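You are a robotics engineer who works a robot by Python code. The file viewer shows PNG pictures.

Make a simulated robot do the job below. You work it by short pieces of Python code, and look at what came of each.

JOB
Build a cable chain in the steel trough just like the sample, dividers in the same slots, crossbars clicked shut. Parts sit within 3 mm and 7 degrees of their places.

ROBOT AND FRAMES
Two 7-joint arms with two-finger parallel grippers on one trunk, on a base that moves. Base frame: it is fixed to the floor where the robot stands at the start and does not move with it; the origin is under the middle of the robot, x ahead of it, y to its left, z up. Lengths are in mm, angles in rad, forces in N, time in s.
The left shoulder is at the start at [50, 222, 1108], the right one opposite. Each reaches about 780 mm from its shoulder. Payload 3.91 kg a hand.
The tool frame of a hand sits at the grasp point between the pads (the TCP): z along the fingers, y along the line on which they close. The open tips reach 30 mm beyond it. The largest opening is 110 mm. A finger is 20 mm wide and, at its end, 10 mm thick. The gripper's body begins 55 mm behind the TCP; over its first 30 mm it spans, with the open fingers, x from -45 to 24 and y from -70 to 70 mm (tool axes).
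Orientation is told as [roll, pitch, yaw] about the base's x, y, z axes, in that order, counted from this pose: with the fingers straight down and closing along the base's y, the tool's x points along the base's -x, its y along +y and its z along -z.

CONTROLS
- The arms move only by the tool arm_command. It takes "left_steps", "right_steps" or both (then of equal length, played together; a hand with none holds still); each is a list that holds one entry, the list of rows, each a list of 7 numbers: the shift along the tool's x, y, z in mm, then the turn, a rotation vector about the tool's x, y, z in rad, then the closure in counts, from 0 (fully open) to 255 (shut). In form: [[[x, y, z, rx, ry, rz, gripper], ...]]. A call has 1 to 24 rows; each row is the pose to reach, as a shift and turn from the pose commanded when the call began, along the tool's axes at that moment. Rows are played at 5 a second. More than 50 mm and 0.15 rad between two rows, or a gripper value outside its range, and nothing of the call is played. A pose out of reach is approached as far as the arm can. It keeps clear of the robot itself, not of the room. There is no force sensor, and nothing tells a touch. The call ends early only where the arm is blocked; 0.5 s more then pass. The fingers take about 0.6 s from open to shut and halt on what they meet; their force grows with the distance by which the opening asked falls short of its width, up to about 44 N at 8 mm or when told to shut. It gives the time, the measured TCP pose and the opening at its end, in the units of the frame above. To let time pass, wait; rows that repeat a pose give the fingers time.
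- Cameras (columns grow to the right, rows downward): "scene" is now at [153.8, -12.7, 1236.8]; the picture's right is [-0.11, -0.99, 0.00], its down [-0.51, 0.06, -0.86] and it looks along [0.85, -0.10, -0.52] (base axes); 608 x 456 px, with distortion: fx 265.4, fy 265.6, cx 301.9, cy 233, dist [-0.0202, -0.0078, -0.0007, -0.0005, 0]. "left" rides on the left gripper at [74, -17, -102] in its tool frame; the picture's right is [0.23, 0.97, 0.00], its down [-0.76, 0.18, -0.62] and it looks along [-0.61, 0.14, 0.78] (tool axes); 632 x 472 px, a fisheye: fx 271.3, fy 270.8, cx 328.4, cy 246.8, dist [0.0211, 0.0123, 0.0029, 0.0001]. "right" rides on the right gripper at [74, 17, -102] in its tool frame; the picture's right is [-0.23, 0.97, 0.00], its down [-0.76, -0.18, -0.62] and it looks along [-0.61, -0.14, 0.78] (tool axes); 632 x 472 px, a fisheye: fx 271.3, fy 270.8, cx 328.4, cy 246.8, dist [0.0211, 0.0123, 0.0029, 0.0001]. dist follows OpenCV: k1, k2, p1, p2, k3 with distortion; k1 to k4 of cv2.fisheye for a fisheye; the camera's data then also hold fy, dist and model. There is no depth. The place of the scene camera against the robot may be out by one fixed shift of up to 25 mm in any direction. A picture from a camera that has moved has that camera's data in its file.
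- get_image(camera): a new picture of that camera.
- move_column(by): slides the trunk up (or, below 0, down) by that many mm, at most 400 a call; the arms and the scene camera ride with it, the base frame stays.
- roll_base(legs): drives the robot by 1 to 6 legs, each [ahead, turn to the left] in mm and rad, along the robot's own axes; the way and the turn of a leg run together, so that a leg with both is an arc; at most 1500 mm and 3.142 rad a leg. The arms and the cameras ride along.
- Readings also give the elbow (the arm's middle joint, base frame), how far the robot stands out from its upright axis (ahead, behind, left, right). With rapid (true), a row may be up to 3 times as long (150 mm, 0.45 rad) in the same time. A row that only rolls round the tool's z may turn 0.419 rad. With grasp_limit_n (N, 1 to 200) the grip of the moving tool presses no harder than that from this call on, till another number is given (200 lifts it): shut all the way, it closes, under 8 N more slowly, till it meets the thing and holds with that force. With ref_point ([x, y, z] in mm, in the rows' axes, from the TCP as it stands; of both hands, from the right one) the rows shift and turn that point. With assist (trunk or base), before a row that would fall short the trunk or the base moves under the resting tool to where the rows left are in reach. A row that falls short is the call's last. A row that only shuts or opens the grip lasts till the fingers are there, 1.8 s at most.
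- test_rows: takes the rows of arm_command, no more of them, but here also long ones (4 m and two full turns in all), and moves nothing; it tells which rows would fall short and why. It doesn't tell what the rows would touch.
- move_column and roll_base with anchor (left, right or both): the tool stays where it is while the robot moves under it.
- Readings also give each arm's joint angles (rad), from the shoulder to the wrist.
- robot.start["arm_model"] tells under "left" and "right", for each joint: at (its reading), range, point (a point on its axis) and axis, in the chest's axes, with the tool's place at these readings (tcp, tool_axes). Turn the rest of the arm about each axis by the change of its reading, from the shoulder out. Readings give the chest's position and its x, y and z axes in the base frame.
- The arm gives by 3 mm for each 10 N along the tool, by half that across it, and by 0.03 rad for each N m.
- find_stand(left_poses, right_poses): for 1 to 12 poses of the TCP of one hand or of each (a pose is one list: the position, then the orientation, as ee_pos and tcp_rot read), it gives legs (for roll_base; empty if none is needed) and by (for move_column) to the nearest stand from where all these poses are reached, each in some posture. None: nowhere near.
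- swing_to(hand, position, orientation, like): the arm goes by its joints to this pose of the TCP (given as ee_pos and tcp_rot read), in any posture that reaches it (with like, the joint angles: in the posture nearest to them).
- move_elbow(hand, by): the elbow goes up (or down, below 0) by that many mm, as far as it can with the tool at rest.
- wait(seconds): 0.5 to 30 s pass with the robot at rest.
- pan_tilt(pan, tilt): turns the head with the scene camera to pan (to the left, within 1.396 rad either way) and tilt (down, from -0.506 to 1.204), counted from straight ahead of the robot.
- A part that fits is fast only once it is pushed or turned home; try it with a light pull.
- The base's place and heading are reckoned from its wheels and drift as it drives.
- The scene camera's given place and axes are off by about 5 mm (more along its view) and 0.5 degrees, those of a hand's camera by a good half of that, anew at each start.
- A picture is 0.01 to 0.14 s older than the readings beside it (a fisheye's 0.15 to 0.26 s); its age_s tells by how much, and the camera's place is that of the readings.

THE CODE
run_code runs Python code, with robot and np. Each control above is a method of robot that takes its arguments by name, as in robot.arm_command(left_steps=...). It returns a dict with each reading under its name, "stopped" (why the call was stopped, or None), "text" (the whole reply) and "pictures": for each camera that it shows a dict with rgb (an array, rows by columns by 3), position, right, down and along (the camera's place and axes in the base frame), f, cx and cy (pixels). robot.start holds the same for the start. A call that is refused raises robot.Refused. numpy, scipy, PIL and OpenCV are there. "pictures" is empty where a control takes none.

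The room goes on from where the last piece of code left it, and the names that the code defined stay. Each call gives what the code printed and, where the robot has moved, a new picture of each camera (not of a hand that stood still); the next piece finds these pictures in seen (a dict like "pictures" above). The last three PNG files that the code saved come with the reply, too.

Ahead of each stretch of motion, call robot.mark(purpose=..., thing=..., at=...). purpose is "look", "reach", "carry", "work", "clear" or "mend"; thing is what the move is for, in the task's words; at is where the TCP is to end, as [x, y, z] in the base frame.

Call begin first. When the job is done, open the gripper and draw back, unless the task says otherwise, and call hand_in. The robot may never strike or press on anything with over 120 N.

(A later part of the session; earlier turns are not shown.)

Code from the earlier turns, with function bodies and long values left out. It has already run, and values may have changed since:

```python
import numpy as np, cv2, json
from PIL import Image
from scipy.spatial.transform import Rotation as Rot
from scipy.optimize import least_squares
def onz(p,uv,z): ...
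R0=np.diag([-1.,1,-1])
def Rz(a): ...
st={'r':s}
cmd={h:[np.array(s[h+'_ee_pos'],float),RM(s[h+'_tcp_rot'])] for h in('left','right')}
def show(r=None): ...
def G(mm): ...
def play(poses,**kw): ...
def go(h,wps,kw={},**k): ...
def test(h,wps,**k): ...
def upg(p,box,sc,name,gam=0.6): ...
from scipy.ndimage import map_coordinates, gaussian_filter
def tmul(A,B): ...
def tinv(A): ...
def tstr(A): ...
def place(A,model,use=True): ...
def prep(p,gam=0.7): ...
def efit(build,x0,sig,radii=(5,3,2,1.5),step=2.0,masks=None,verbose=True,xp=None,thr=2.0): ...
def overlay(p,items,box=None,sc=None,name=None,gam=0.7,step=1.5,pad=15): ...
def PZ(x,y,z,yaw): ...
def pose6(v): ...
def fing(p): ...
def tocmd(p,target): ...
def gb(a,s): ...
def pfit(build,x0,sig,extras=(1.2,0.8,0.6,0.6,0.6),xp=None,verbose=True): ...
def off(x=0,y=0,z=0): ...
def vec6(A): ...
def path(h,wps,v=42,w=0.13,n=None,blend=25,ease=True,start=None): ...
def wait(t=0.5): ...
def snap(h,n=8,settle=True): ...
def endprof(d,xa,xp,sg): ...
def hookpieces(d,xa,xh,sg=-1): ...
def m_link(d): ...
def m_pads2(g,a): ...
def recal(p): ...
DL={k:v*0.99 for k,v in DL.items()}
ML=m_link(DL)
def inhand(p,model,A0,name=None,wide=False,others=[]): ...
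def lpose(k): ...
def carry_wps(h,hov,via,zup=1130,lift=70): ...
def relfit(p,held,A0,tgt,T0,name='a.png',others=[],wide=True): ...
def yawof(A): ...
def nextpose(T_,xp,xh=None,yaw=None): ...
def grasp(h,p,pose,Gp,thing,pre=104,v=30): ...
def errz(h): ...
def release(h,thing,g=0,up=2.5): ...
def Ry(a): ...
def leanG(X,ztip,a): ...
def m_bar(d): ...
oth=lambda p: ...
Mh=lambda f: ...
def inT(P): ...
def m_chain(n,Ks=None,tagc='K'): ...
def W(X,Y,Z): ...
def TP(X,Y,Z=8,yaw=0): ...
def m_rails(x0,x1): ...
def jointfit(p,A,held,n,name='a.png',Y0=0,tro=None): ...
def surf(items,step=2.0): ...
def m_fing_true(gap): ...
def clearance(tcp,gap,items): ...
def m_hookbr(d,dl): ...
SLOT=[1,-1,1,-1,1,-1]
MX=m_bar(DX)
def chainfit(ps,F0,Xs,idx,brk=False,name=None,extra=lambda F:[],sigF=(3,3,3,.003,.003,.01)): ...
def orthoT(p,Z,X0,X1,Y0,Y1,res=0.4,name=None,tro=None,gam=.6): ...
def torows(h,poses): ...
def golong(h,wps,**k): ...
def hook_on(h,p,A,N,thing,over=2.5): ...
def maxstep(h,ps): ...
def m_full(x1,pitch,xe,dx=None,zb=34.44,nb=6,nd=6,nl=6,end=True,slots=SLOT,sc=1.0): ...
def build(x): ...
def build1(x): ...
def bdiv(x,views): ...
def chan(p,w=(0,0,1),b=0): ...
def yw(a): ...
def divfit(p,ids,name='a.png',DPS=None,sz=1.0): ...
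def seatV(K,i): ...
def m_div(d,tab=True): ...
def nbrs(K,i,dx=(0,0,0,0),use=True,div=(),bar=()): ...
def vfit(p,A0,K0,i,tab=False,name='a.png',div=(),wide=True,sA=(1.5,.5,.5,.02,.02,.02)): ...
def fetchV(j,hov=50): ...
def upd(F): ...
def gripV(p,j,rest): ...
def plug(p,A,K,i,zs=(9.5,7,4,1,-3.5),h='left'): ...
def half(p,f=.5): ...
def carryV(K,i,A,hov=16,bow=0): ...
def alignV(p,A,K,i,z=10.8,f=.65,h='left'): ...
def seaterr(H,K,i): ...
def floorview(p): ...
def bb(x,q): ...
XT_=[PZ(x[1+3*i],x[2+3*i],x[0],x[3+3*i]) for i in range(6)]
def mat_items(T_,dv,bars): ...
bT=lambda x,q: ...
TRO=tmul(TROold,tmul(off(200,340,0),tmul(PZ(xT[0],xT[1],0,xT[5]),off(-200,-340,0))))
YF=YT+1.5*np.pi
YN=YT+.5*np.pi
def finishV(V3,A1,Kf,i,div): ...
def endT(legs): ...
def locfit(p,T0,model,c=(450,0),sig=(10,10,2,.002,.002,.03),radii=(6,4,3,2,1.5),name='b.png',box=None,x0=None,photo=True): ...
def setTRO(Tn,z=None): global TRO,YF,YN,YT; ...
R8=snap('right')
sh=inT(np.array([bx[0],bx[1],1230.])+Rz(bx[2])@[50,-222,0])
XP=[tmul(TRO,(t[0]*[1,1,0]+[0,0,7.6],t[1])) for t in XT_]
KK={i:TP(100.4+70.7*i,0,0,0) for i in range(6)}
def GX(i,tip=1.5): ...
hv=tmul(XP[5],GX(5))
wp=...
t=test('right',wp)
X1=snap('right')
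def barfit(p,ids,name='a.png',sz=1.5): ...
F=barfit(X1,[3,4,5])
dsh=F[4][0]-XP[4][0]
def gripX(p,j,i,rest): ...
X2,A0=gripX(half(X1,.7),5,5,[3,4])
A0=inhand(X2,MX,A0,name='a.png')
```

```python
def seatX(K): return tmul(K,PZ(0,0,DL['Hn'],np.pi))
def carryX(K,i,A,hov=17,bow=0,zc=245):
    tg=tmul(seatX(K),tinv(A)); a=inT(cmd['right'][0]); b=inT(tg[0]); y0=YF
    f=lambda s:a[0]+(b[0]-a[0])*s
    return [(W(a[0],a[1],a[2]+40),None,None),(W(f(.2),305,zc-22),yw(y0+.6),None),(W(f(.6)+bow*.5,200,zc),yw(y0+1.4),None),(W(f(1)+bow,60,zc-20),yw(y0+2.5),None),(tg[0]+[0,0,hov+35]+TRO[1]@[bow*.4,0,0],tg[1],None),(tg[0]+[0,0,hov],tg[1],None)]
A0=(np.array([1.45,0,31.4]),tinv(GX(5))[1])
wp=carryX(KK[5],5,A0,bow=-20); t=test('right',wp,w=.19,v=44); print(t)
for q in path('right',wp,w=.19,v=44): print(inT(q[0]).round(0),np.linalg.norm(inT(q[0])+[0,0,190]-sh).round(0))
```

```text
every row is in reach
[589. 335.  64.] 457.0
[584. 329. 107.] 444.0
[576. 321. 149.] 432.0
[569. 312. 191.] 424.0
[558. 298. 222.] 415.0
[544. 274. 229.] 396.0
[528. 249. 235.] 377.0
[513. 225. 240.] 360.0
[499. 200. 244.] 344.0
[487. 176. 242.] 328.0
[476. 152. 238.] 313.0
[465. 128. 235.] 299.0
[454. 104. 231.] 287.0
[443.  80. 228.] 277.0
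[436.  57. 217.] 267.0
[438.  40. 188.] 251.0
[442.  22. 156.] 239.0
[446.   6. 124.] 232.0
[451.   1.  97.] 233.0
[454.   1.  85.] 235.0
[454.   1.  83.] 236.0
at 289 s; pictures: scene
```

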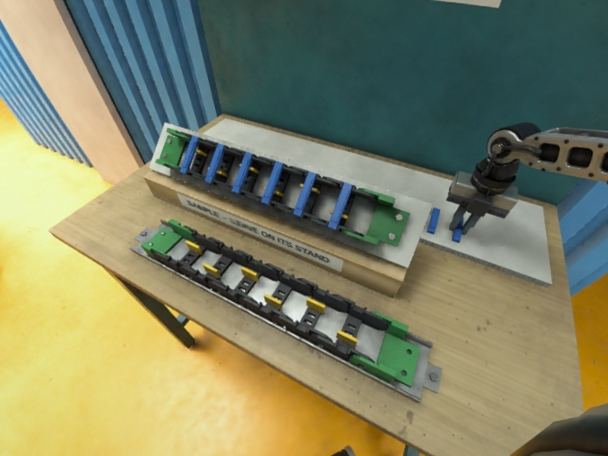

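```python
robot.mark(purpose='carry',thing='crossbar',at=list(wp[-1][0]-[0,0,17]))
r=go('right',wp,kw=dict(rapid=True),w=.19,v=44); show()
def xfit(p,A0,K0,i,name='a.png',bar=(),wide=True,sA=(1.0,.4,.5,.005,.01,.005),sK=(3,3,2,.004,.004,.01),quiet=False):
    xk=vec6(K0)
    def b(x):
        K=pose6(x[6:12]); H=tmul(p['tcp'],(A0[0]+x[:3],Rot.from_rotvec(x[3:6]).as_matrix()@A0[1]))
        b.K,b.H=K,H
        return [(p,place(H,MX,'A')+place(K,ML,'B')+nbrs(K,i,x[12:16],div=range(6),bar=bar)+fing(p))]
    x0=np.r_[np.zeros(6),xk,-.3,0,.3,0]; x=x0.copy()
    if wide: x,sd=efit(b,x0,np.r_[np.zeros(6),3,3,2,.002,.002,.005,np.zeros(4)],radii=(5,3,2),verbose=False)
    x,sd=pfit(b,x,np.r_[sA,sK,.5,.5,.5,.5],extras=(1.0,.7,.6,.6),xp=x0)
    v=b(x); A=tmul(tinv(p['tcp']),b.H); E=tmul(tinv(tmul(b.K,off(0,0,DL['Hn']))),tmul(b.H,PZ(0,0,0,np.pi)))
    print(' in hand',tstr(A),'sd',sd[:3].round(2)); print(' link in T',tstr(tmul(tinv(TRO),b.K)),'sd',sd[6:9].round(2),'nb',x[12:16].round(2)); print(' bar in seat',tstr(E))
    if name: overlay(*v[0],name=name,step=2.2,gam=.6,box=(180,90,450,310))
    return A,b.H,b.K,E
X3=snap('right'); A1,H1,Kf,E=xfit(X3,A0,KK[5],5)
```

```text
t 293.8 stopped None base [193.8, -289.2, 0.967] chest [194.9, -288.5, 1230.1]
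  left [141.7, 112.6, 1106.2] [-0.003, -0.002, 2.175] gap 51.9 q [1.286, 1.29, -0.979, 2.353, -1.401, 1.852, -0.867] elb [-136.4, 118.2, 1215.1] err [0.2 0.  0.1]
  right [494.3, -177.7, 949.0] [-0.002, -0.001, 0.094] gap 14.9 q [1.117, 1.023, -1.525, 2.454, -1.988, 1.538, -0.834] elb [692.8, -385.2, 1157.2] err [ 0.63 -1.47  1.55]
snap right cam-cmd [3.68 0.44 0.74] meas-cmd [ 0.73 -1.47  1.95] rot [-0.05 -0.2  -0.02] gap 14.9
pfit n 11771 rms/sig 0.60 cost 0.610 last step/sd 0.6
 in hand [ 1.39 -0.15 31.49] rpy(deg) [-179.88    0.32   89.93] sd [0.11 0.06 0.22]
 link in T [453.64   0.45   0.61] rpy(deg) [-0.12  0.07  0.05] sd [0.05 0.04 0.07] nb [-0.38  0.43 -0.07 -0.14]
 bar in seat [ 1.1   1.76 17.65] rpy(deg) [ 0.19  0.18 -0.01]
at 294 s; pictures: scene, right, a.png
```

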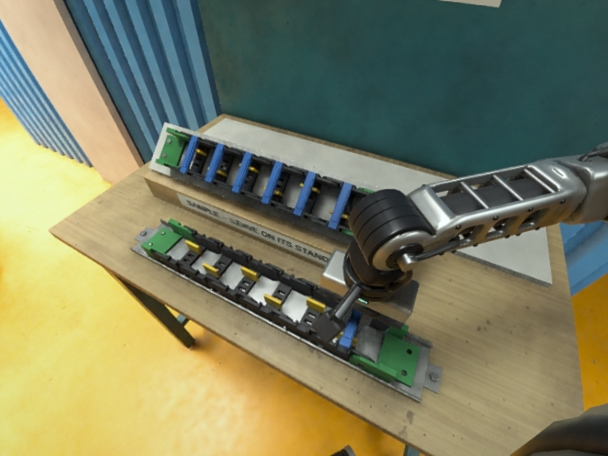

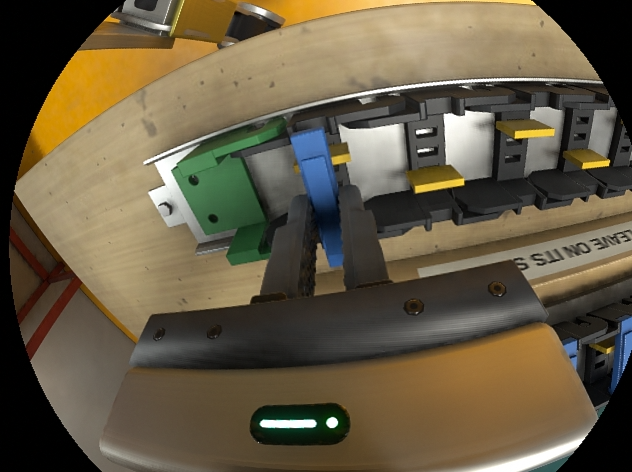

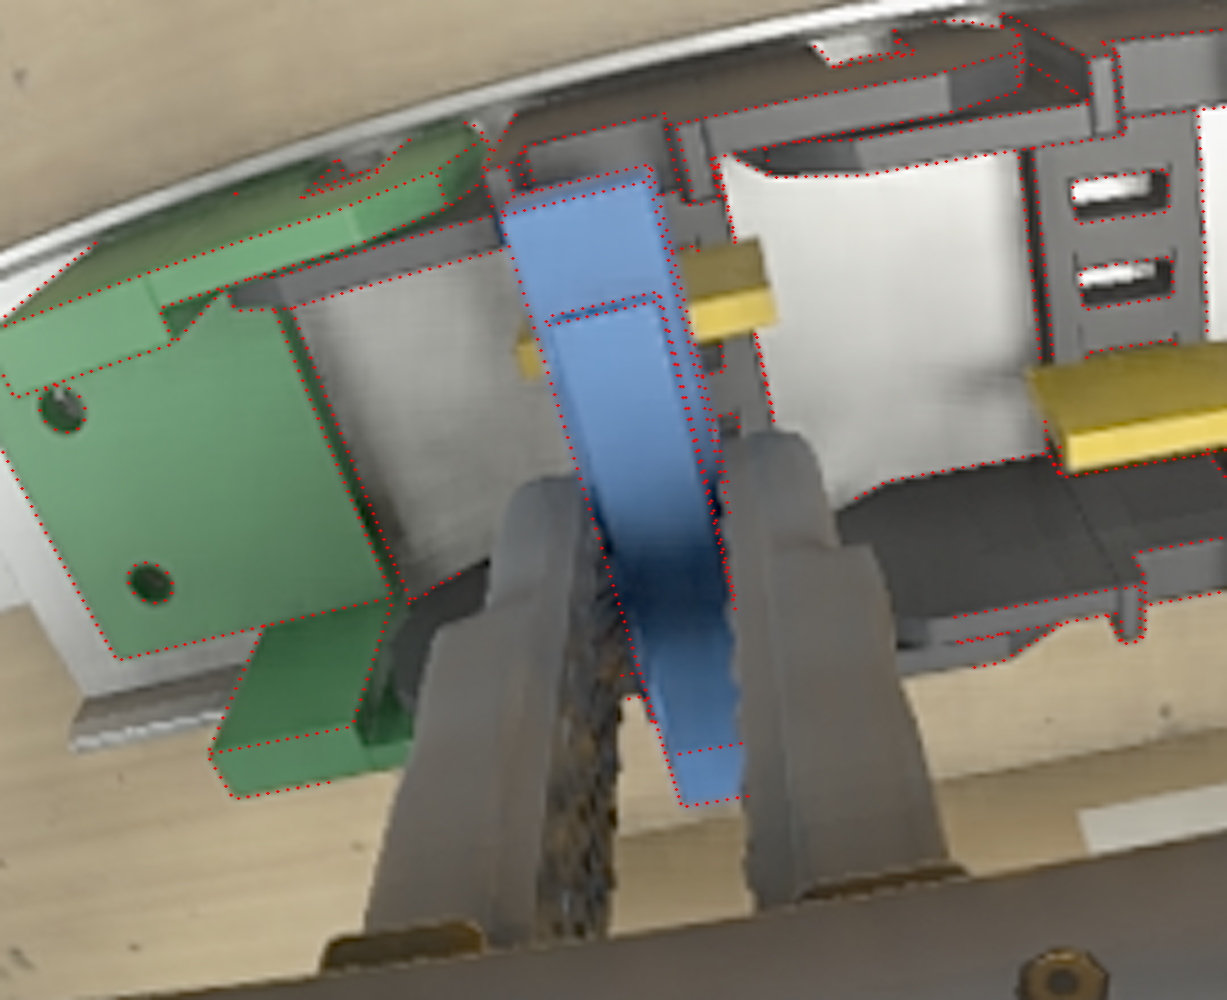

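```python
tg=tocmd(half(X3,.7),tmul(seatX(Kf),tinv(A1)))
r=play({'right':[(tg[0]+[0,0,z],tg[1],255) for z in (13,10.5,8,5,2)]}); show()
X4=snap('right'); A2,H2,Kg,E=xfit(X4,A1,Kf,5,sA=(.5,.2,.3,.003,.01,.003))
```

```text
t 295.8 stopped None base [193.8, -289.2, 0.967] chest [194.9, -288.5, 1230.2]
  left [141.7, 112.6, 1106.1] [-0.003, -0.002, 2.175] gap 51.9 q [1.286, 1.29, -0.979, 2.353, -1.401, 1.852, -0.867] elb [-136.4, 118.2, 1215.1] err [0.2 0.  0. ]
  right [495.5, -176.7, 931.9] [-0.004, 0.006, 0.091] gap 14.9 q [1.108, 1.011, -1.578, 2.424, -2.026, 1.497, -0.836] elb [693.6, -384.0, 1152.6] err [ 2.96 -1.37 -0.31]
snap right cam-cmd [ 2.6  -0.23  0.35] meas-cmd [ 2.96 -1.37 -0.41] rot [-0.12  0.1  -0.06] gap 14.9
pfit n 12189 rms/sig 0.60 cost 0.598 last step/sd 0.4
 in hand [ 1.4  -0.06 31.56] rpy(deg) [-179.82    0.37   89.72] sd [0.09 0.05 0.18]
 link in T [453.92   1.25  -0.28] rpy(deg) [-0.13  0.1   0.06] sd [0.04 0.03 0.06] nb [-0.49  0.5  -0.06 -0.11]
 bar in seat [0.19 0.21 1.86] rpy(deg) [-0.36 -0.01  0.18]
at 296 s; pictures: scene, right, a.png
```

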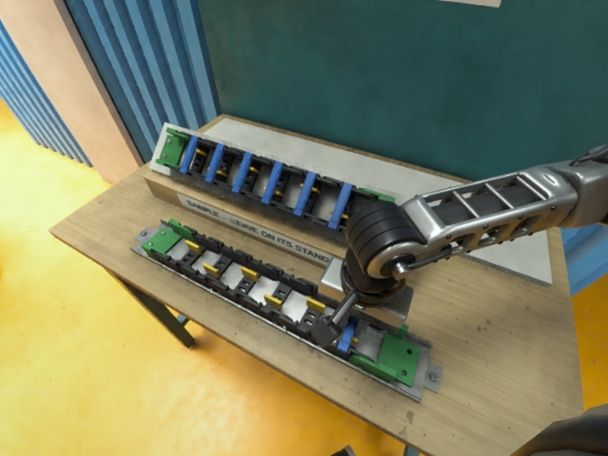

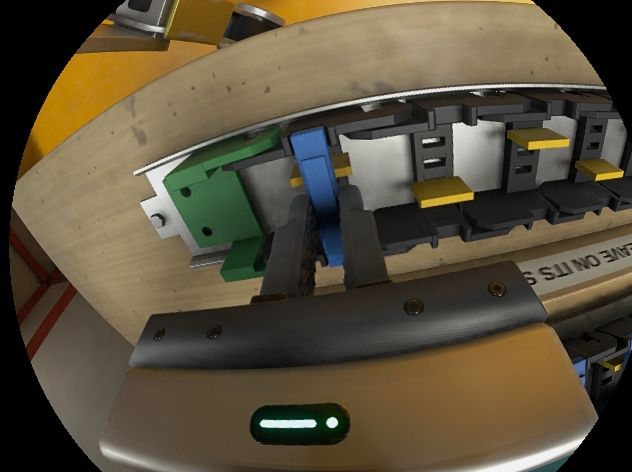

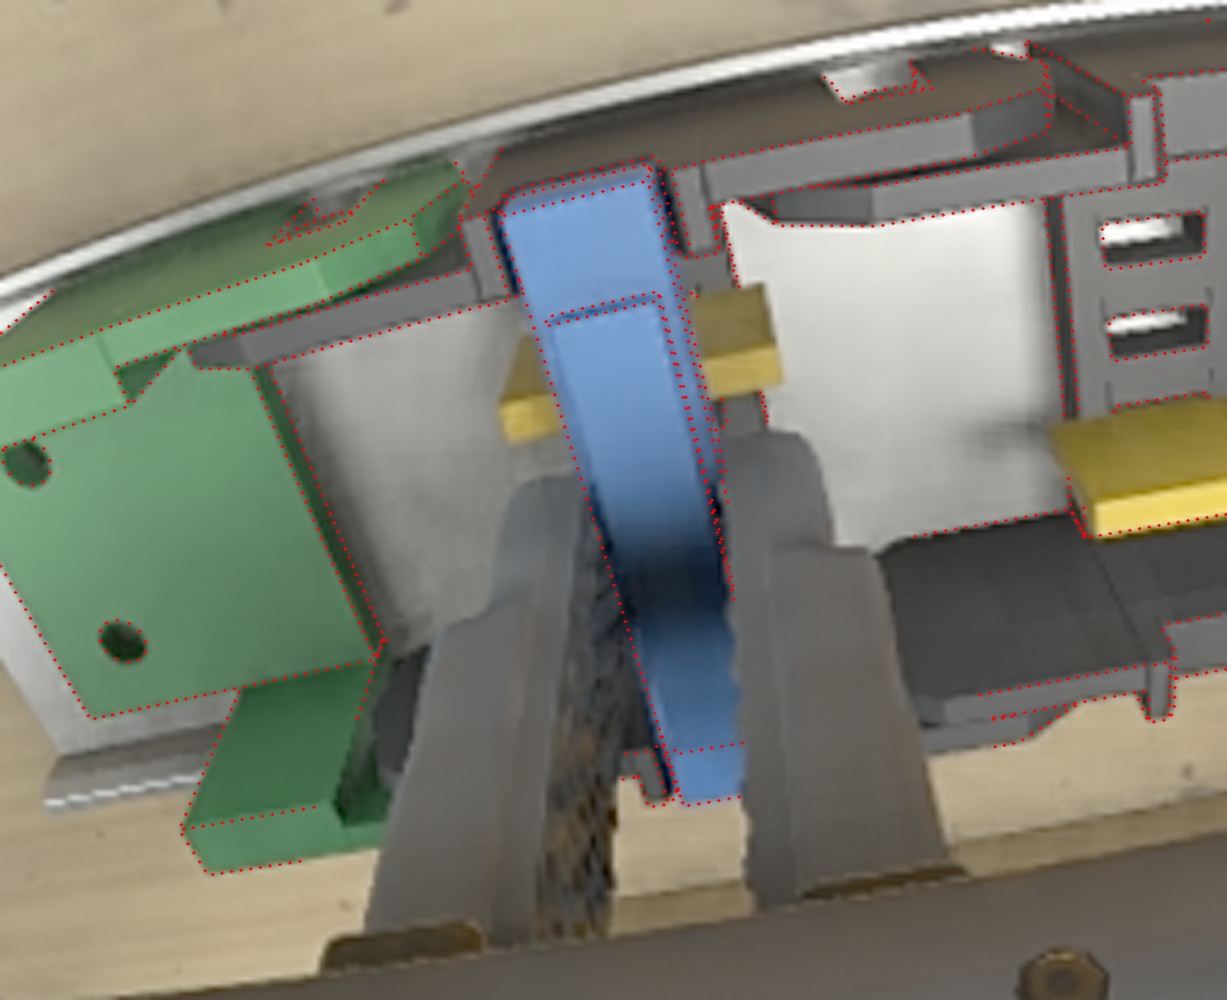

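```python
P0=cmd['right'][0]-[0,0,E[0][2]]; M0=cmd['right'][1]
robot.mark(purpose='work',thing='crossbar',at=list(P0))
r=play({'right':[(P0+[0,0,z],M0,255) for z in (-2,-6,-9.5)]}); show()
X5=snap('right'); A3,H3,Kh,E=xfit(X5,A2,Kg,5,sA=(.5,.2,.8,.003,.01,.003))
```

```text
t 297.0 stopped None base [193.8, -289.2, 0.967] chest [193.9, -289.5, 1231.9]
  left [140.7, 111.5, 1106.6] [-0.004, -0.002, 2.175] gap 51.9 q [1.285, 1.29, -0.981, 2.353, -1.405, 1.85, -0.867] elb [-134.7, 118.2, 1209.7] err [-0.8 -1.1  0.5]
  right [494.0, -177.0, 929.8] [-0.002, 0.0, 0.092] gap 14.9 q [1.1, 1.011, -1.58, 2.421, -2.04, 1.492, -0.84] elb [691.5, -381.0, 1152.8] err [ 1.46 -1.67  8.95]
snap right cam-cmd [ 3.25 -0.63  9.63] meas-cmd [ 1.46 -1.67  8.95] rot [ 0.06 -0.16 -0.02] gap 14.9
pfit n 12233 rms/sig 0.59 cost 0.605 last step/sd 0.6
 in hand [ 1.06 -0.07 32.11] rpy(deg) [179.81   0.44  89.56] sd [0.13 0.05 0.25]
 link in T [454.22   1.05  -0.36] rpy(deg) [-0.11  0.05  0.07] sd [0.04 0.03 0.05] nb [-0.45  0.37 -0.   -0.28]
 bar in seat [ 0.16  0.46 -0.66] rpy(deg) [0.27 0.26 0.36]
at 298 s; pictures: scene, a.png
```

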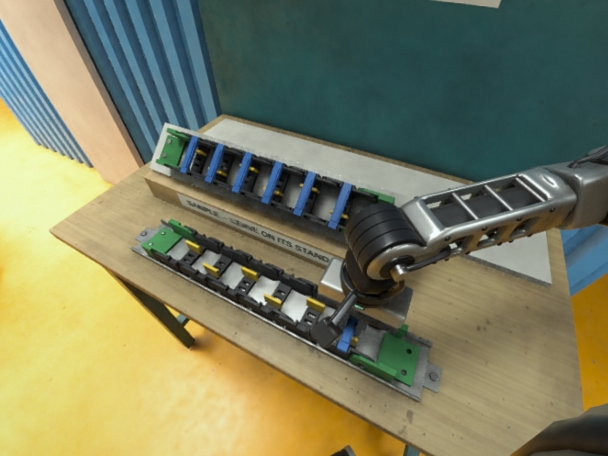

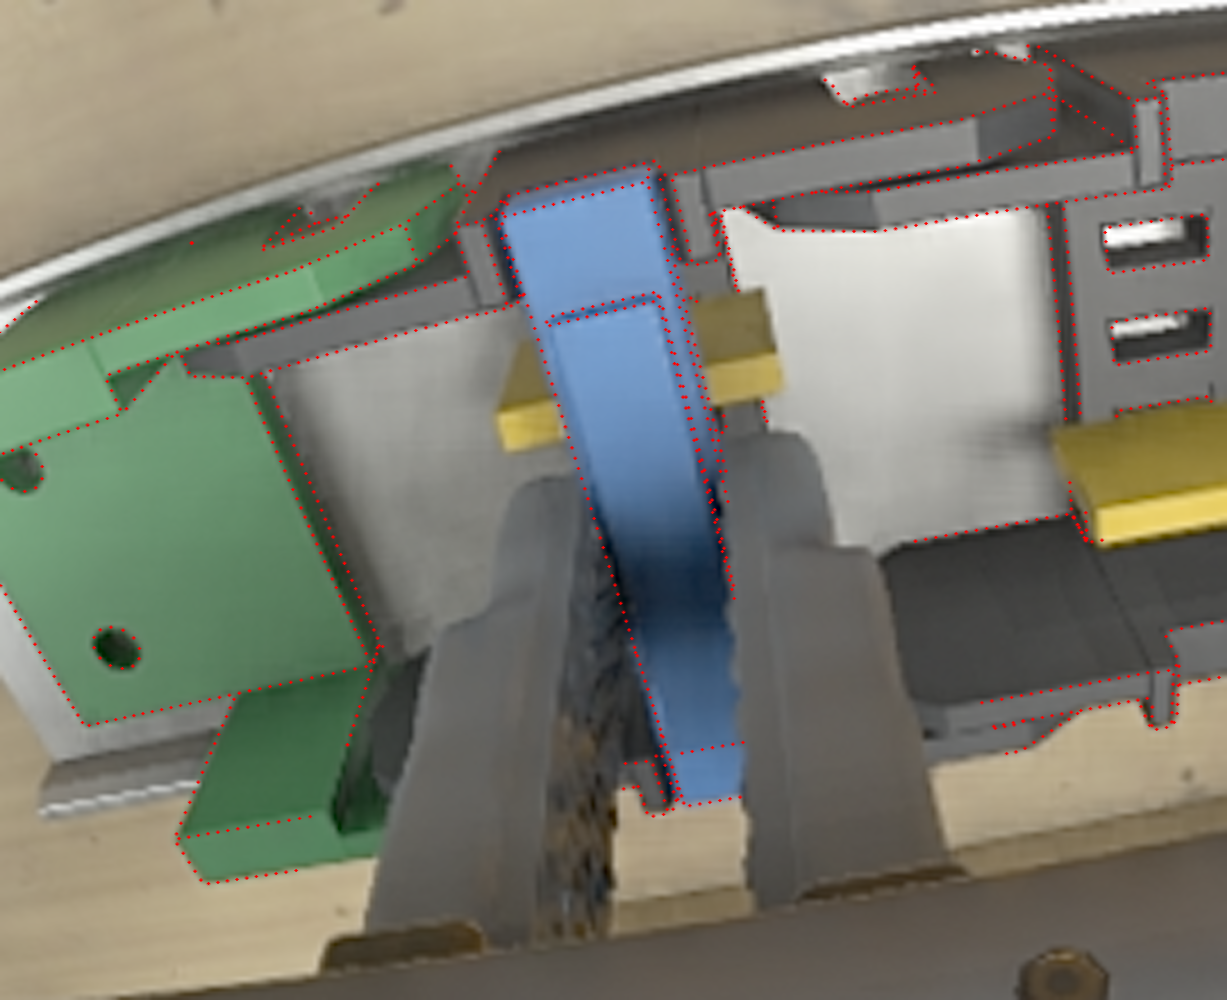

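```python
r=play({'right':[(P0+[0,0,z],M0,255) for z in (-3,1.5)]}); show()
X6=snap('right'); A4,H4,Kh,E=xfit(X6,A2,Kg,5,sA=(.2,.2,.2,.003,.005,.003),sK=(3,3,3,.02,.02,.01))
Image.fromarray(np.hstack([upg(q,(250,100,400,290),4.3,None) for q in (X4,X5,X6)])).save('b.png')
```

```text
t 298.3 stopped None base [193.8, -289.1, 0.967] chest [194.1, -288.4, 1229.7]
  left [140.7, 112.7, 1107.1] [-0.003, -0.002, 2.175] gap 51.9 q [1.288, 1.288, -0.977, 2.351, -1.4, 1.854, -0.866] elb [-135.5, 119.6, 1212.3] err [-0.8  0.1  1. ]
  right [493.9, -174.2, 932.2] [-0.005, 0.005, 0.091] gap 14.9 q [1.105, 1.007, -1.574, 2.423, -2.026, 1.501, -0.836] elb [693.0, -382.2, 1150.7] err [1.36 1.13 0.35]
snap right cam-cmd [2.28 0.45 1.9 ] meas-cmd [1.36 1.13 0.65] rot [-0.14  0.08 -0.08] gap 14.9
pfit n 12024 rms/sig 0.58 cost 0.619 last step/sd 0.3
 in hand [ 1.29  0.01 31.69] rpy(deg) [-179.91    0.44   89.58] sd [0.07 0.05 0.14]
 link in T [452.5    0.93   1.  ] rpy(deg) [-0.29  0.19 -0.04] sd [0.05 0.04 0.06] nb [ 0.16 -0.21  0.17 -0.23]
 bar in seat [-0.18 -0.26  1.39] rpy(deg) [-0.08 -0.06  0.38]
at 299 s; pictures: scene, a.png, b.png
```

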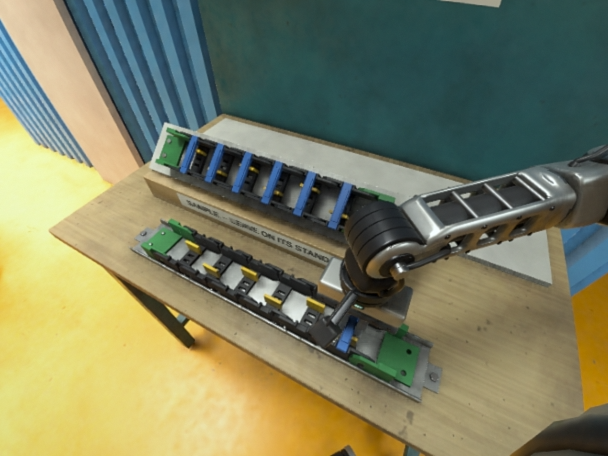

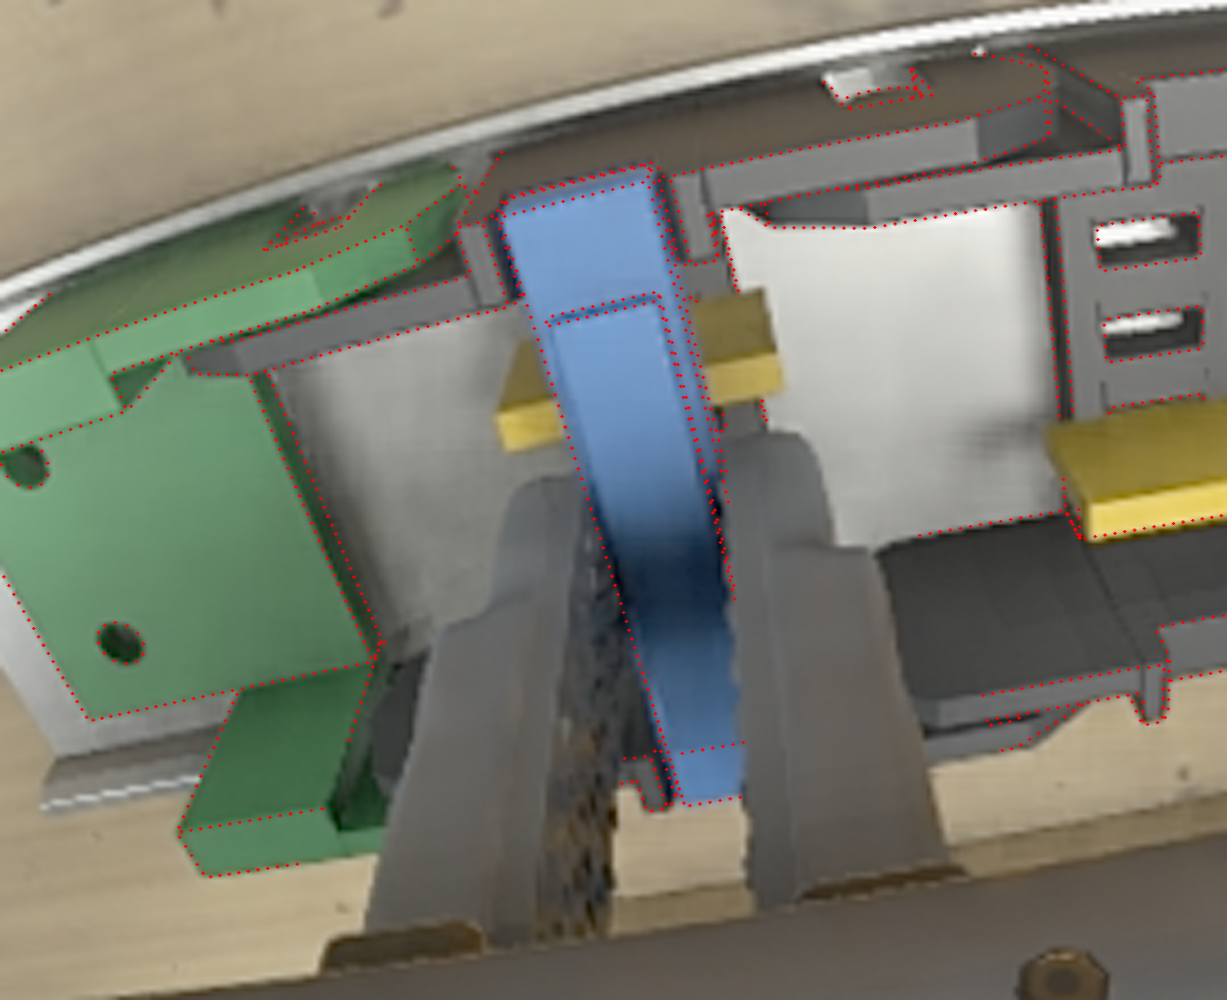

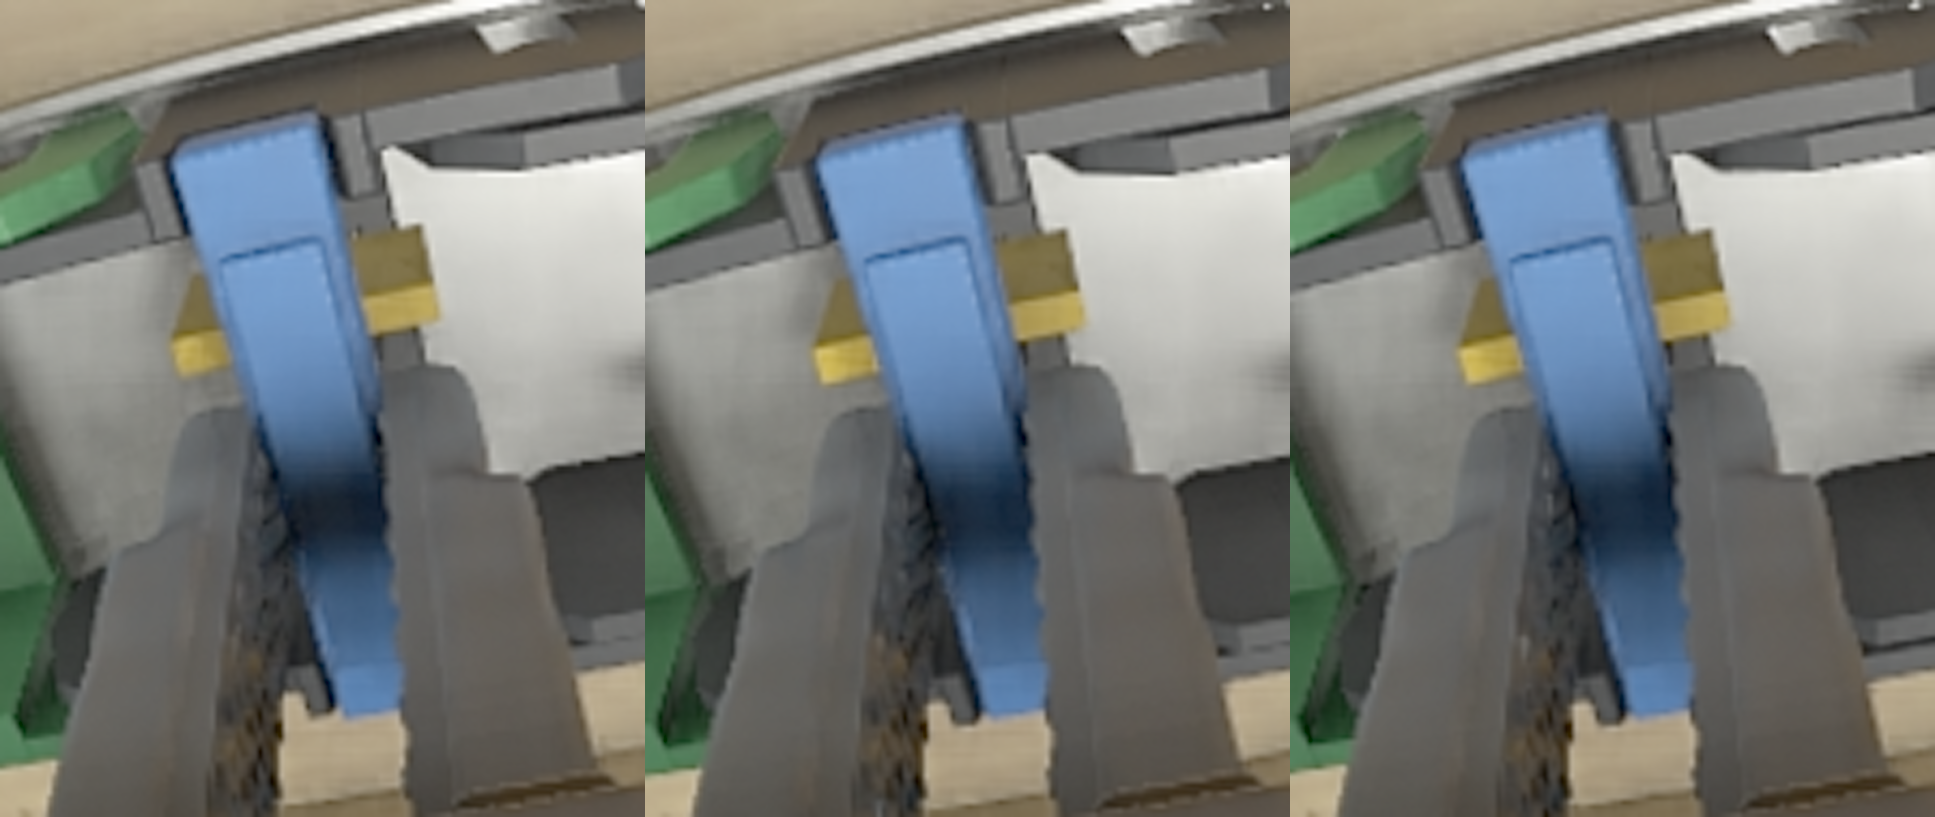

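```python
def pshift(pa,pb,box):
    x0,y0,x1,y1=box
    ga=gb(pa['f32'].astype(np.float32).mean(2),.7); gq=gb(pb['f32'].astype(np.float32).mean(2),.7)
    U,V=np.meshgrid(np.arange(x0,x1),np.arange(y0,y1)); va=ga[V,U].ravel()
    f=lambda v:v[2]*map_coordinates(gq,[V.ravel()+v[1],U.ravel()+v[0]],order=3,mode='nearest')+v[3]-va
    return least_squares(f,[0,0,1,0],diff_step=None).x[:2].round(2)
BX={'own divider L':(287,163,302,193),'own divider R':(338,150,357,183),'own lug':(328,122,345,150),'next divider':(408,172,478,210),'rail':(330,88,400,108)}
for k,bx_ in BX.items(): print(k,'before->pressed',pshift(X4,X5,bx_),' pressed->pulled',pshift(X5,X6,bx_))
dif=lambda a,b:np.clip(128+3*(a['f32']*b['f32'].mean()/a['f32'].mean()-b['f32']),0,255)[80:300,170:500]
Image.fromarray(cv2.resize(np.hstack([dif(X4,X5),dif(X6,X5)]).astype(np.uint8),None,fx=2.8,fy=2.8,interpolation=cv2.INTER_CUBIC)).save('a.png')
```

```text
own divider L before->pressed [-0.    1.38]  pressed->pulled [ 0. -0.]
own divider R before->pressed [-0.    1.07]  pressed->pulled [-0.    0.01]
own lug before->pressed [-0.04  1.19]  pressed->pulled [0.   0.12]
next divider before->pressed [0.55 1.28]  pressed->pulled [-1.74 -0.87]
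rail before->pressed [0.12 0.29]  pressed->pulled [-0.02  0.12]
at 299 s; pictures: a.png
```

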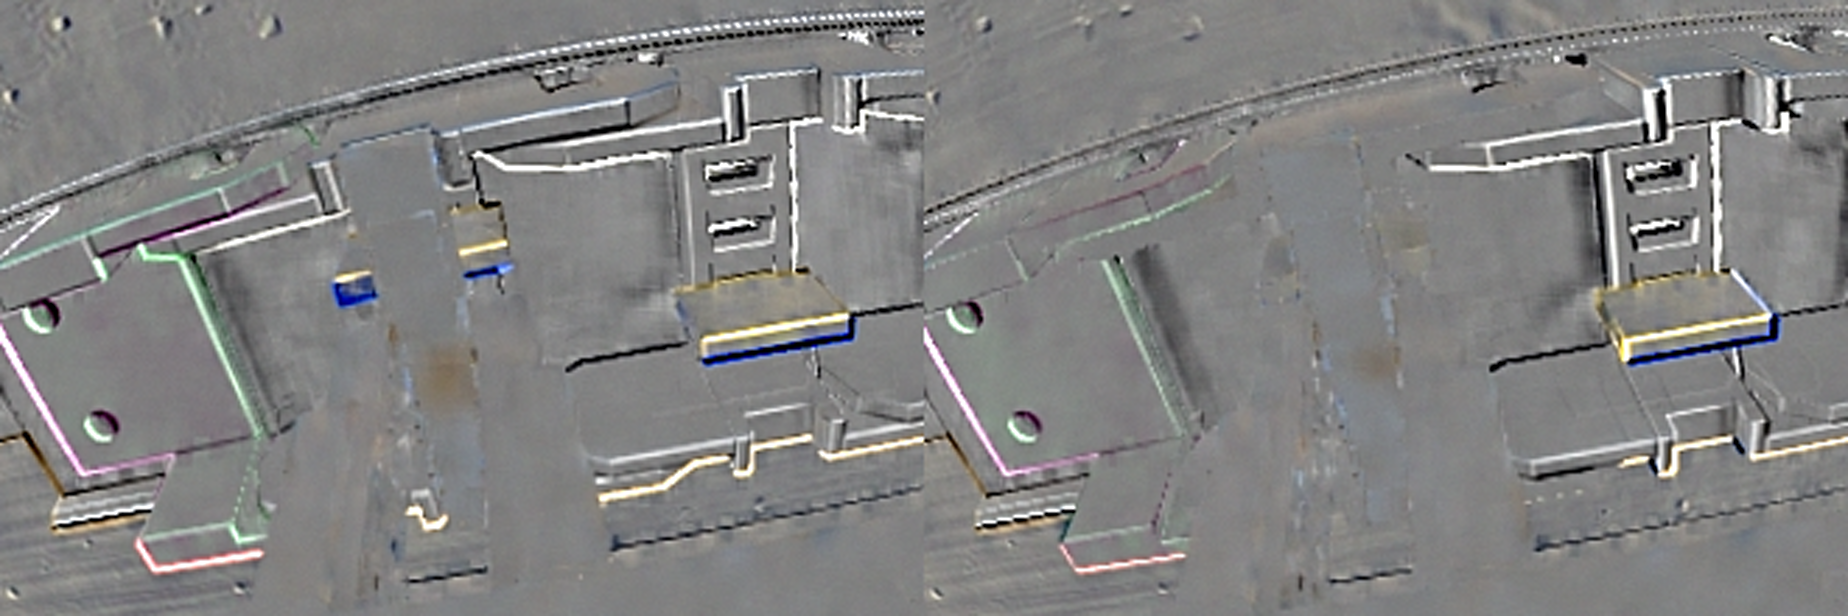

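```python
def letgoX(P0,M0):
    robot.mark(purpose='clear',thing='crossbar',at=list(P0+[0,0,60]))
    play({'right':[(P0+[0,0,z],M0,255) for z in (-1,-2.5)]})
    return play({'right':[(P0+[0,0,-2.5],M0,G(30))]})
def fetchX(j,i,hov=45,bow=0,zc=245):
    a=inT(cmd['right'][0]); hv=tmul(XP[j],GX(i)); b=inT(hv[0]); y0=YN
    f=lambda s:a[0]+(b[0]-a[0])*s
    return [(W(a[0]+bow*.3,a[1],a[2]+45),None,None),(W(f(0)+bow,55,zc-20),yw(y0-.6),G(42)),(W(f(.45)+bow*.5,185,zc),yw(y0-1.7),None),(W(f(.9),305,zc-22),yw(y0-2.6),None),(hv[0]+[0,0,hov+45],hv[1],None),(hv[0]+[0,0,hov],hv[1],None)]
KK[5]=Kg; KK[4]=tmul(Kg,off(-71.1,.5))
letgoX(P0,M0); show()
X7=snap('right',settle=False); A4,H4,Kh,E=xfit(X7,tmul(tinv(X7['tcp']),seatX(Kg)),Kg,5,sA=(1,1,1,.01,.01,.01),name='b.png')
wp=fetchX(4,4,bow=-15); t=test('right',wp,w=.19,v=44); print(t); assert t.startswith('every')
robot.mark(purpose='reach',thing='crossbar',at=list(tmul(XP[4],GX(4))[0]))
r=go('right',wp,kw=dict(rapid=True),w=.19,v=44); show()
X1=snap('right'); F=barfit(X1,[2,3,4])
```

```text
t 299.9 stopped None base [193.8, -289.2, 0.967] chest [194.0, -288.5, 1229.9]
  left [140.5, 112.6, 1106.8] [-0.003, -0.002, 2.175] gap 51.9 q [1.286, 1.29, -0.979, 2.353, -1.401, 1.852, -0.867] elb [-135.6, 122.1, 1212.2] err [-1.   0.   0.7]
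  right [494.7, -174.8, 928.3] [0.0, -0.001, 0.09] gap 29.8 q [1.096, 1.005, -1.581, 2.419, -2.047, 1.494, -0.834] elb [692.3, -380.4, 1149.5] err [2.16 0.53 0.45]
snap right cam-cmd [3.65 1.18 2.34] meas-cmd [2.16 0.53 0.45] rot [ 0.14 -0.19 -0.15] gap 29.8
pfit n 13152 rms/sig 0.58 cost 0.592 last step/sd 2.6
 in hand [ 1.5  -0.27 29.94] rpy(deg) [-179.8     0.33   89.84] sd [0.13 0.06 0.24]
 link in T [452.35   1.63   0.44] rpy(deg) [-0.13  0.06 -0.14] sd [0.04 0.03 0.06] nb [ 0.1   0.2  -0.01 -0.23]
 bar in seat [ 0.22  0.18 -0.19] rpy(deg) [-0.06  0.22  0.16]
every row is in reach
t 304.6 stopped None base [193.8, -289.2, 0.967] chest [194.0, -288.5, 1229.7]
  left [140.6, 112.6, 1106.8] [-0.003, -0.002, 2.175] gap 51.9 q [1.285, 1.288, -0.976, 2.353, -1.401, 1.854, -0.866] elb [-135.6, 122.1, 1212.2] err [-0.9  0.   0.7]
  right [838.3, -228.9, 948.3] [0.004, 0.0, -3.047] gap 41.6 q [1.197, 1.33, -1.412, 1.445, -1.634, 1.36, 0.984] elb [685.3, -466.0, 1200.4] err [ 0.25 -2.52  0.34]
snap right cam-cmd [ 1.19 -1.33  0.68] meas-cmd [ 0.35 -2.52  0.14] rot [-0.21  0.01 -0.21] gap 41.6
n 771 med|e| 0.28 inl 0.82
pfit n 4751 rms/sig 0.58 cost 0.504 last step/sd 0.1
[ 0.53 -1.58  0.19] [0.29 0.3  0.17] [[ 0.46  0.21  0.  ]
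 [-0.45 -0.13 -0.01]
 [ 0.03 -0.07 -0.  ]]
2 [427.73 337.74   7.05] rpy(deg) [0.  0.  0.4]
3 [482.34 337.83   7.05] rpy(deg) [0.   0.   0.21]
4 [537.36 338.02   7.05] rpy(deg) [0.   0.   0.21]
at 305 s; pictures: scene, right, b.png, a.png
```

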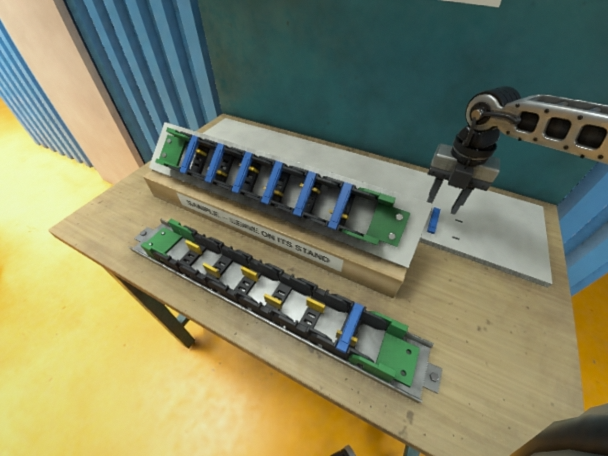

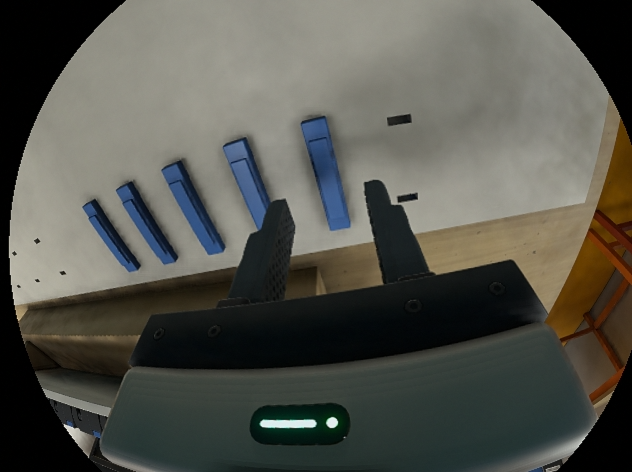

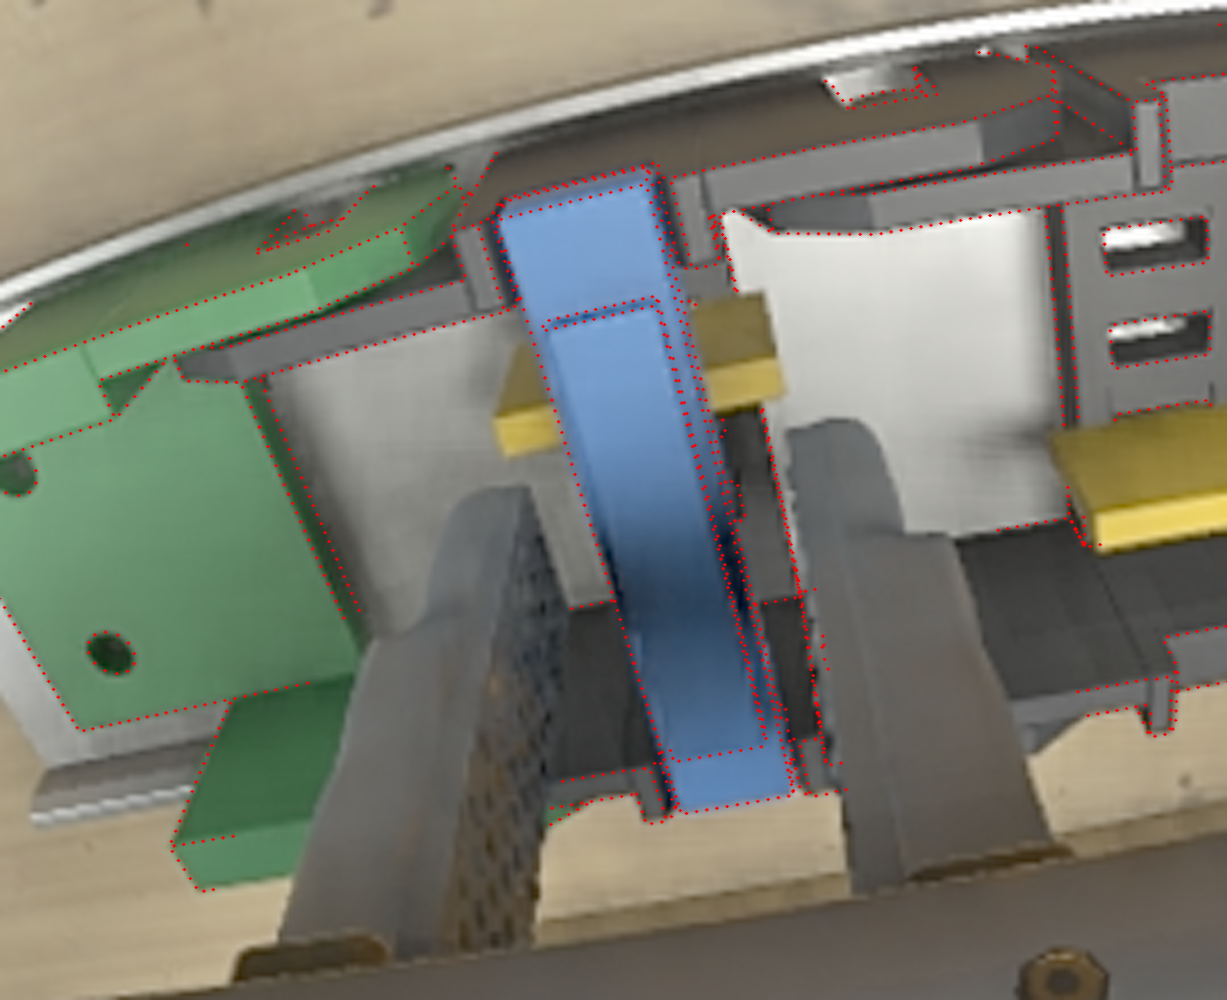

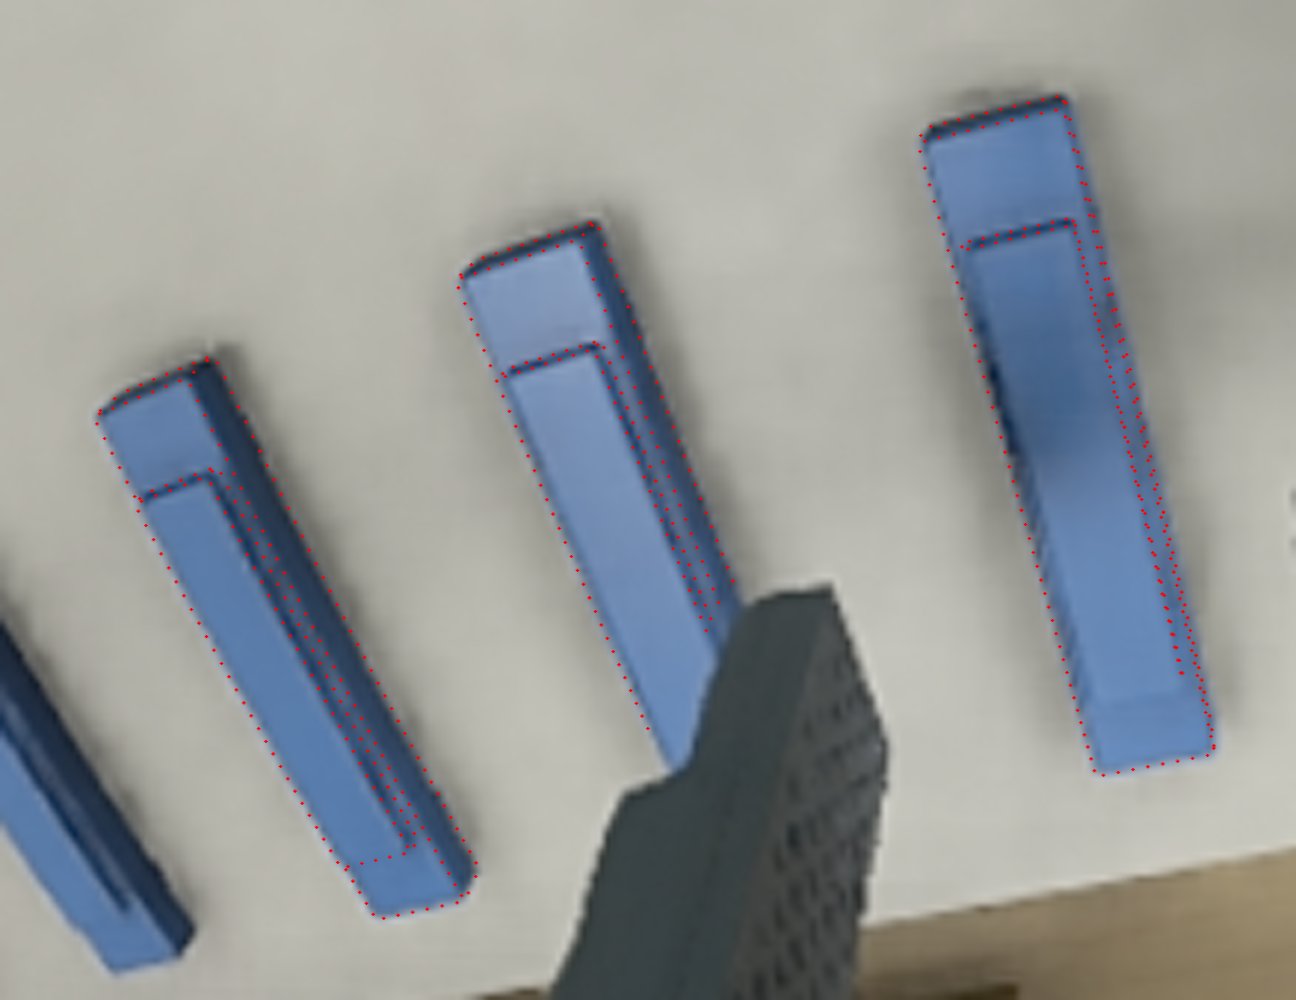

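```python
print([inT(onz(X1,np.array([q]),TRO[0][2]+7.2).reshape(-1)).round(1) for q in ([399.,116.],[399.,124.],[407.,194.5],[407.,200.])])
def updX(F,j):
    dsh=F[j][0]-XP[j][0]
    for i in range(j+1): XP[i]=(F[i][0],TRO[1]@Rz(.005)) if i in F else (XP[i][0]+dsh,XP[i][1])
updX(F,4)
X2,A0=gripX(half(X1,.7),4,4,[2,3])
A0b=inhand(X2,MX,A0)
assert abs(st['r']['right_finger_gap']-14.9)<.8 and 29.5<A0b[0][2]<33.5
A0=((A0[0]+A0b[0])/2,A0[1])
wp=carryX(KK[4],4,A0); t=test('right',wp,w=.19,v=44); print(t); assert t.startswith('every')
robot.mark(purpose='carry',thing='crossbar',at=list(wp[-1][0]-[0,0,17]))
r=go('right',wp,kw=dict(rapid=True),w=.19,v=44); show()
X3=snap('right'); A1,H1,Kf,E=xfit(X3,A0,KK[4],4,bar=(5,))
```

```text
[array([593. , 371. ,   7.2]), array([592.3, 365.5,   7.2]), array([593. , 310.6,   7.2]), array([592.6, 305.8,   7.2])]
gap 15.0
snap right cam-cmd [ 1.39 -1.2   2.45] meas-cmd [ 2.03 -2.04  1.44] rot [-0.03 -0.2  -0.09] gap 15.0
 kin [-3.27 -0.3  33.15] rpy(deg) [179.77   0.16  90.12]
 shift [0.72 0.69 1.1 ] [0.04 0.05 0.08]
 vis [-2.48 -0.92 32.05] rpy(deg) [179.77   0.16  90.12]
pfit n 1508 rms/sig 0.58 cost 0.517 last step/sd 0.2
 ppose [ 837.73 -228.26  873.66] [  0.85  -0.16 -84.64] sd [0.13 0.06 0.25] [0.2  0.4  0.07]
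 in hand [-2.06 -0.13 31.14] rpy(deg) [-179.38    0.32   90.35]
every row is in reach
t 311.3 stopped None base [193.8, -289.2, 0.967] chest [194.9, -287.6, 1230.8]
  left [140.6, 112.6, 1106.7] [-0.003, -0.002, 2.175] gap 51.9 q [1.283, 1.29, -0.977, 2.353, -1.405, 1.85, -0.867] elb [-134.3, 121.3, 1214.3] err [-0.9  0.   0.6]
  right [487.0, -105.8, 947.5] [0.0, 0.003, 0.093] gap 15.0 q [1.194, 0.791, -1.531, 2.227, -1.918, 1.546, -0.833] elb [685.3, -313.4, 1147.9] err [ 1.79 -0.13  0.  ]
snap right cam-cmd [2.66 1.57 1.18] meas-cmd [ 1.89 -0.03  0.4 ] rot [ 0.05  0.12 -0.02] gap 15.0
pfit n 11774 rms/sig 0.63 cost 0.648 last step/sd 0.4
 in hand [-2.31 -0.03 31.76] rpy(deg) [179.95   0.25  90.06] sd [0.11 0.05 0.21]
 link in T [382.07   2.01   0.19] rpy(deg) [-0.17  0.12  0.03] sd [0.05 0.03 0.08] nb [-0.19 -0.4  -0.04 -0.36]
 bar in seat [ 0.08  1.89 17.29] rpy(deg) [-0.03  0.29 -0.05]
at 312 s; pictures: scene, right, a.png
```

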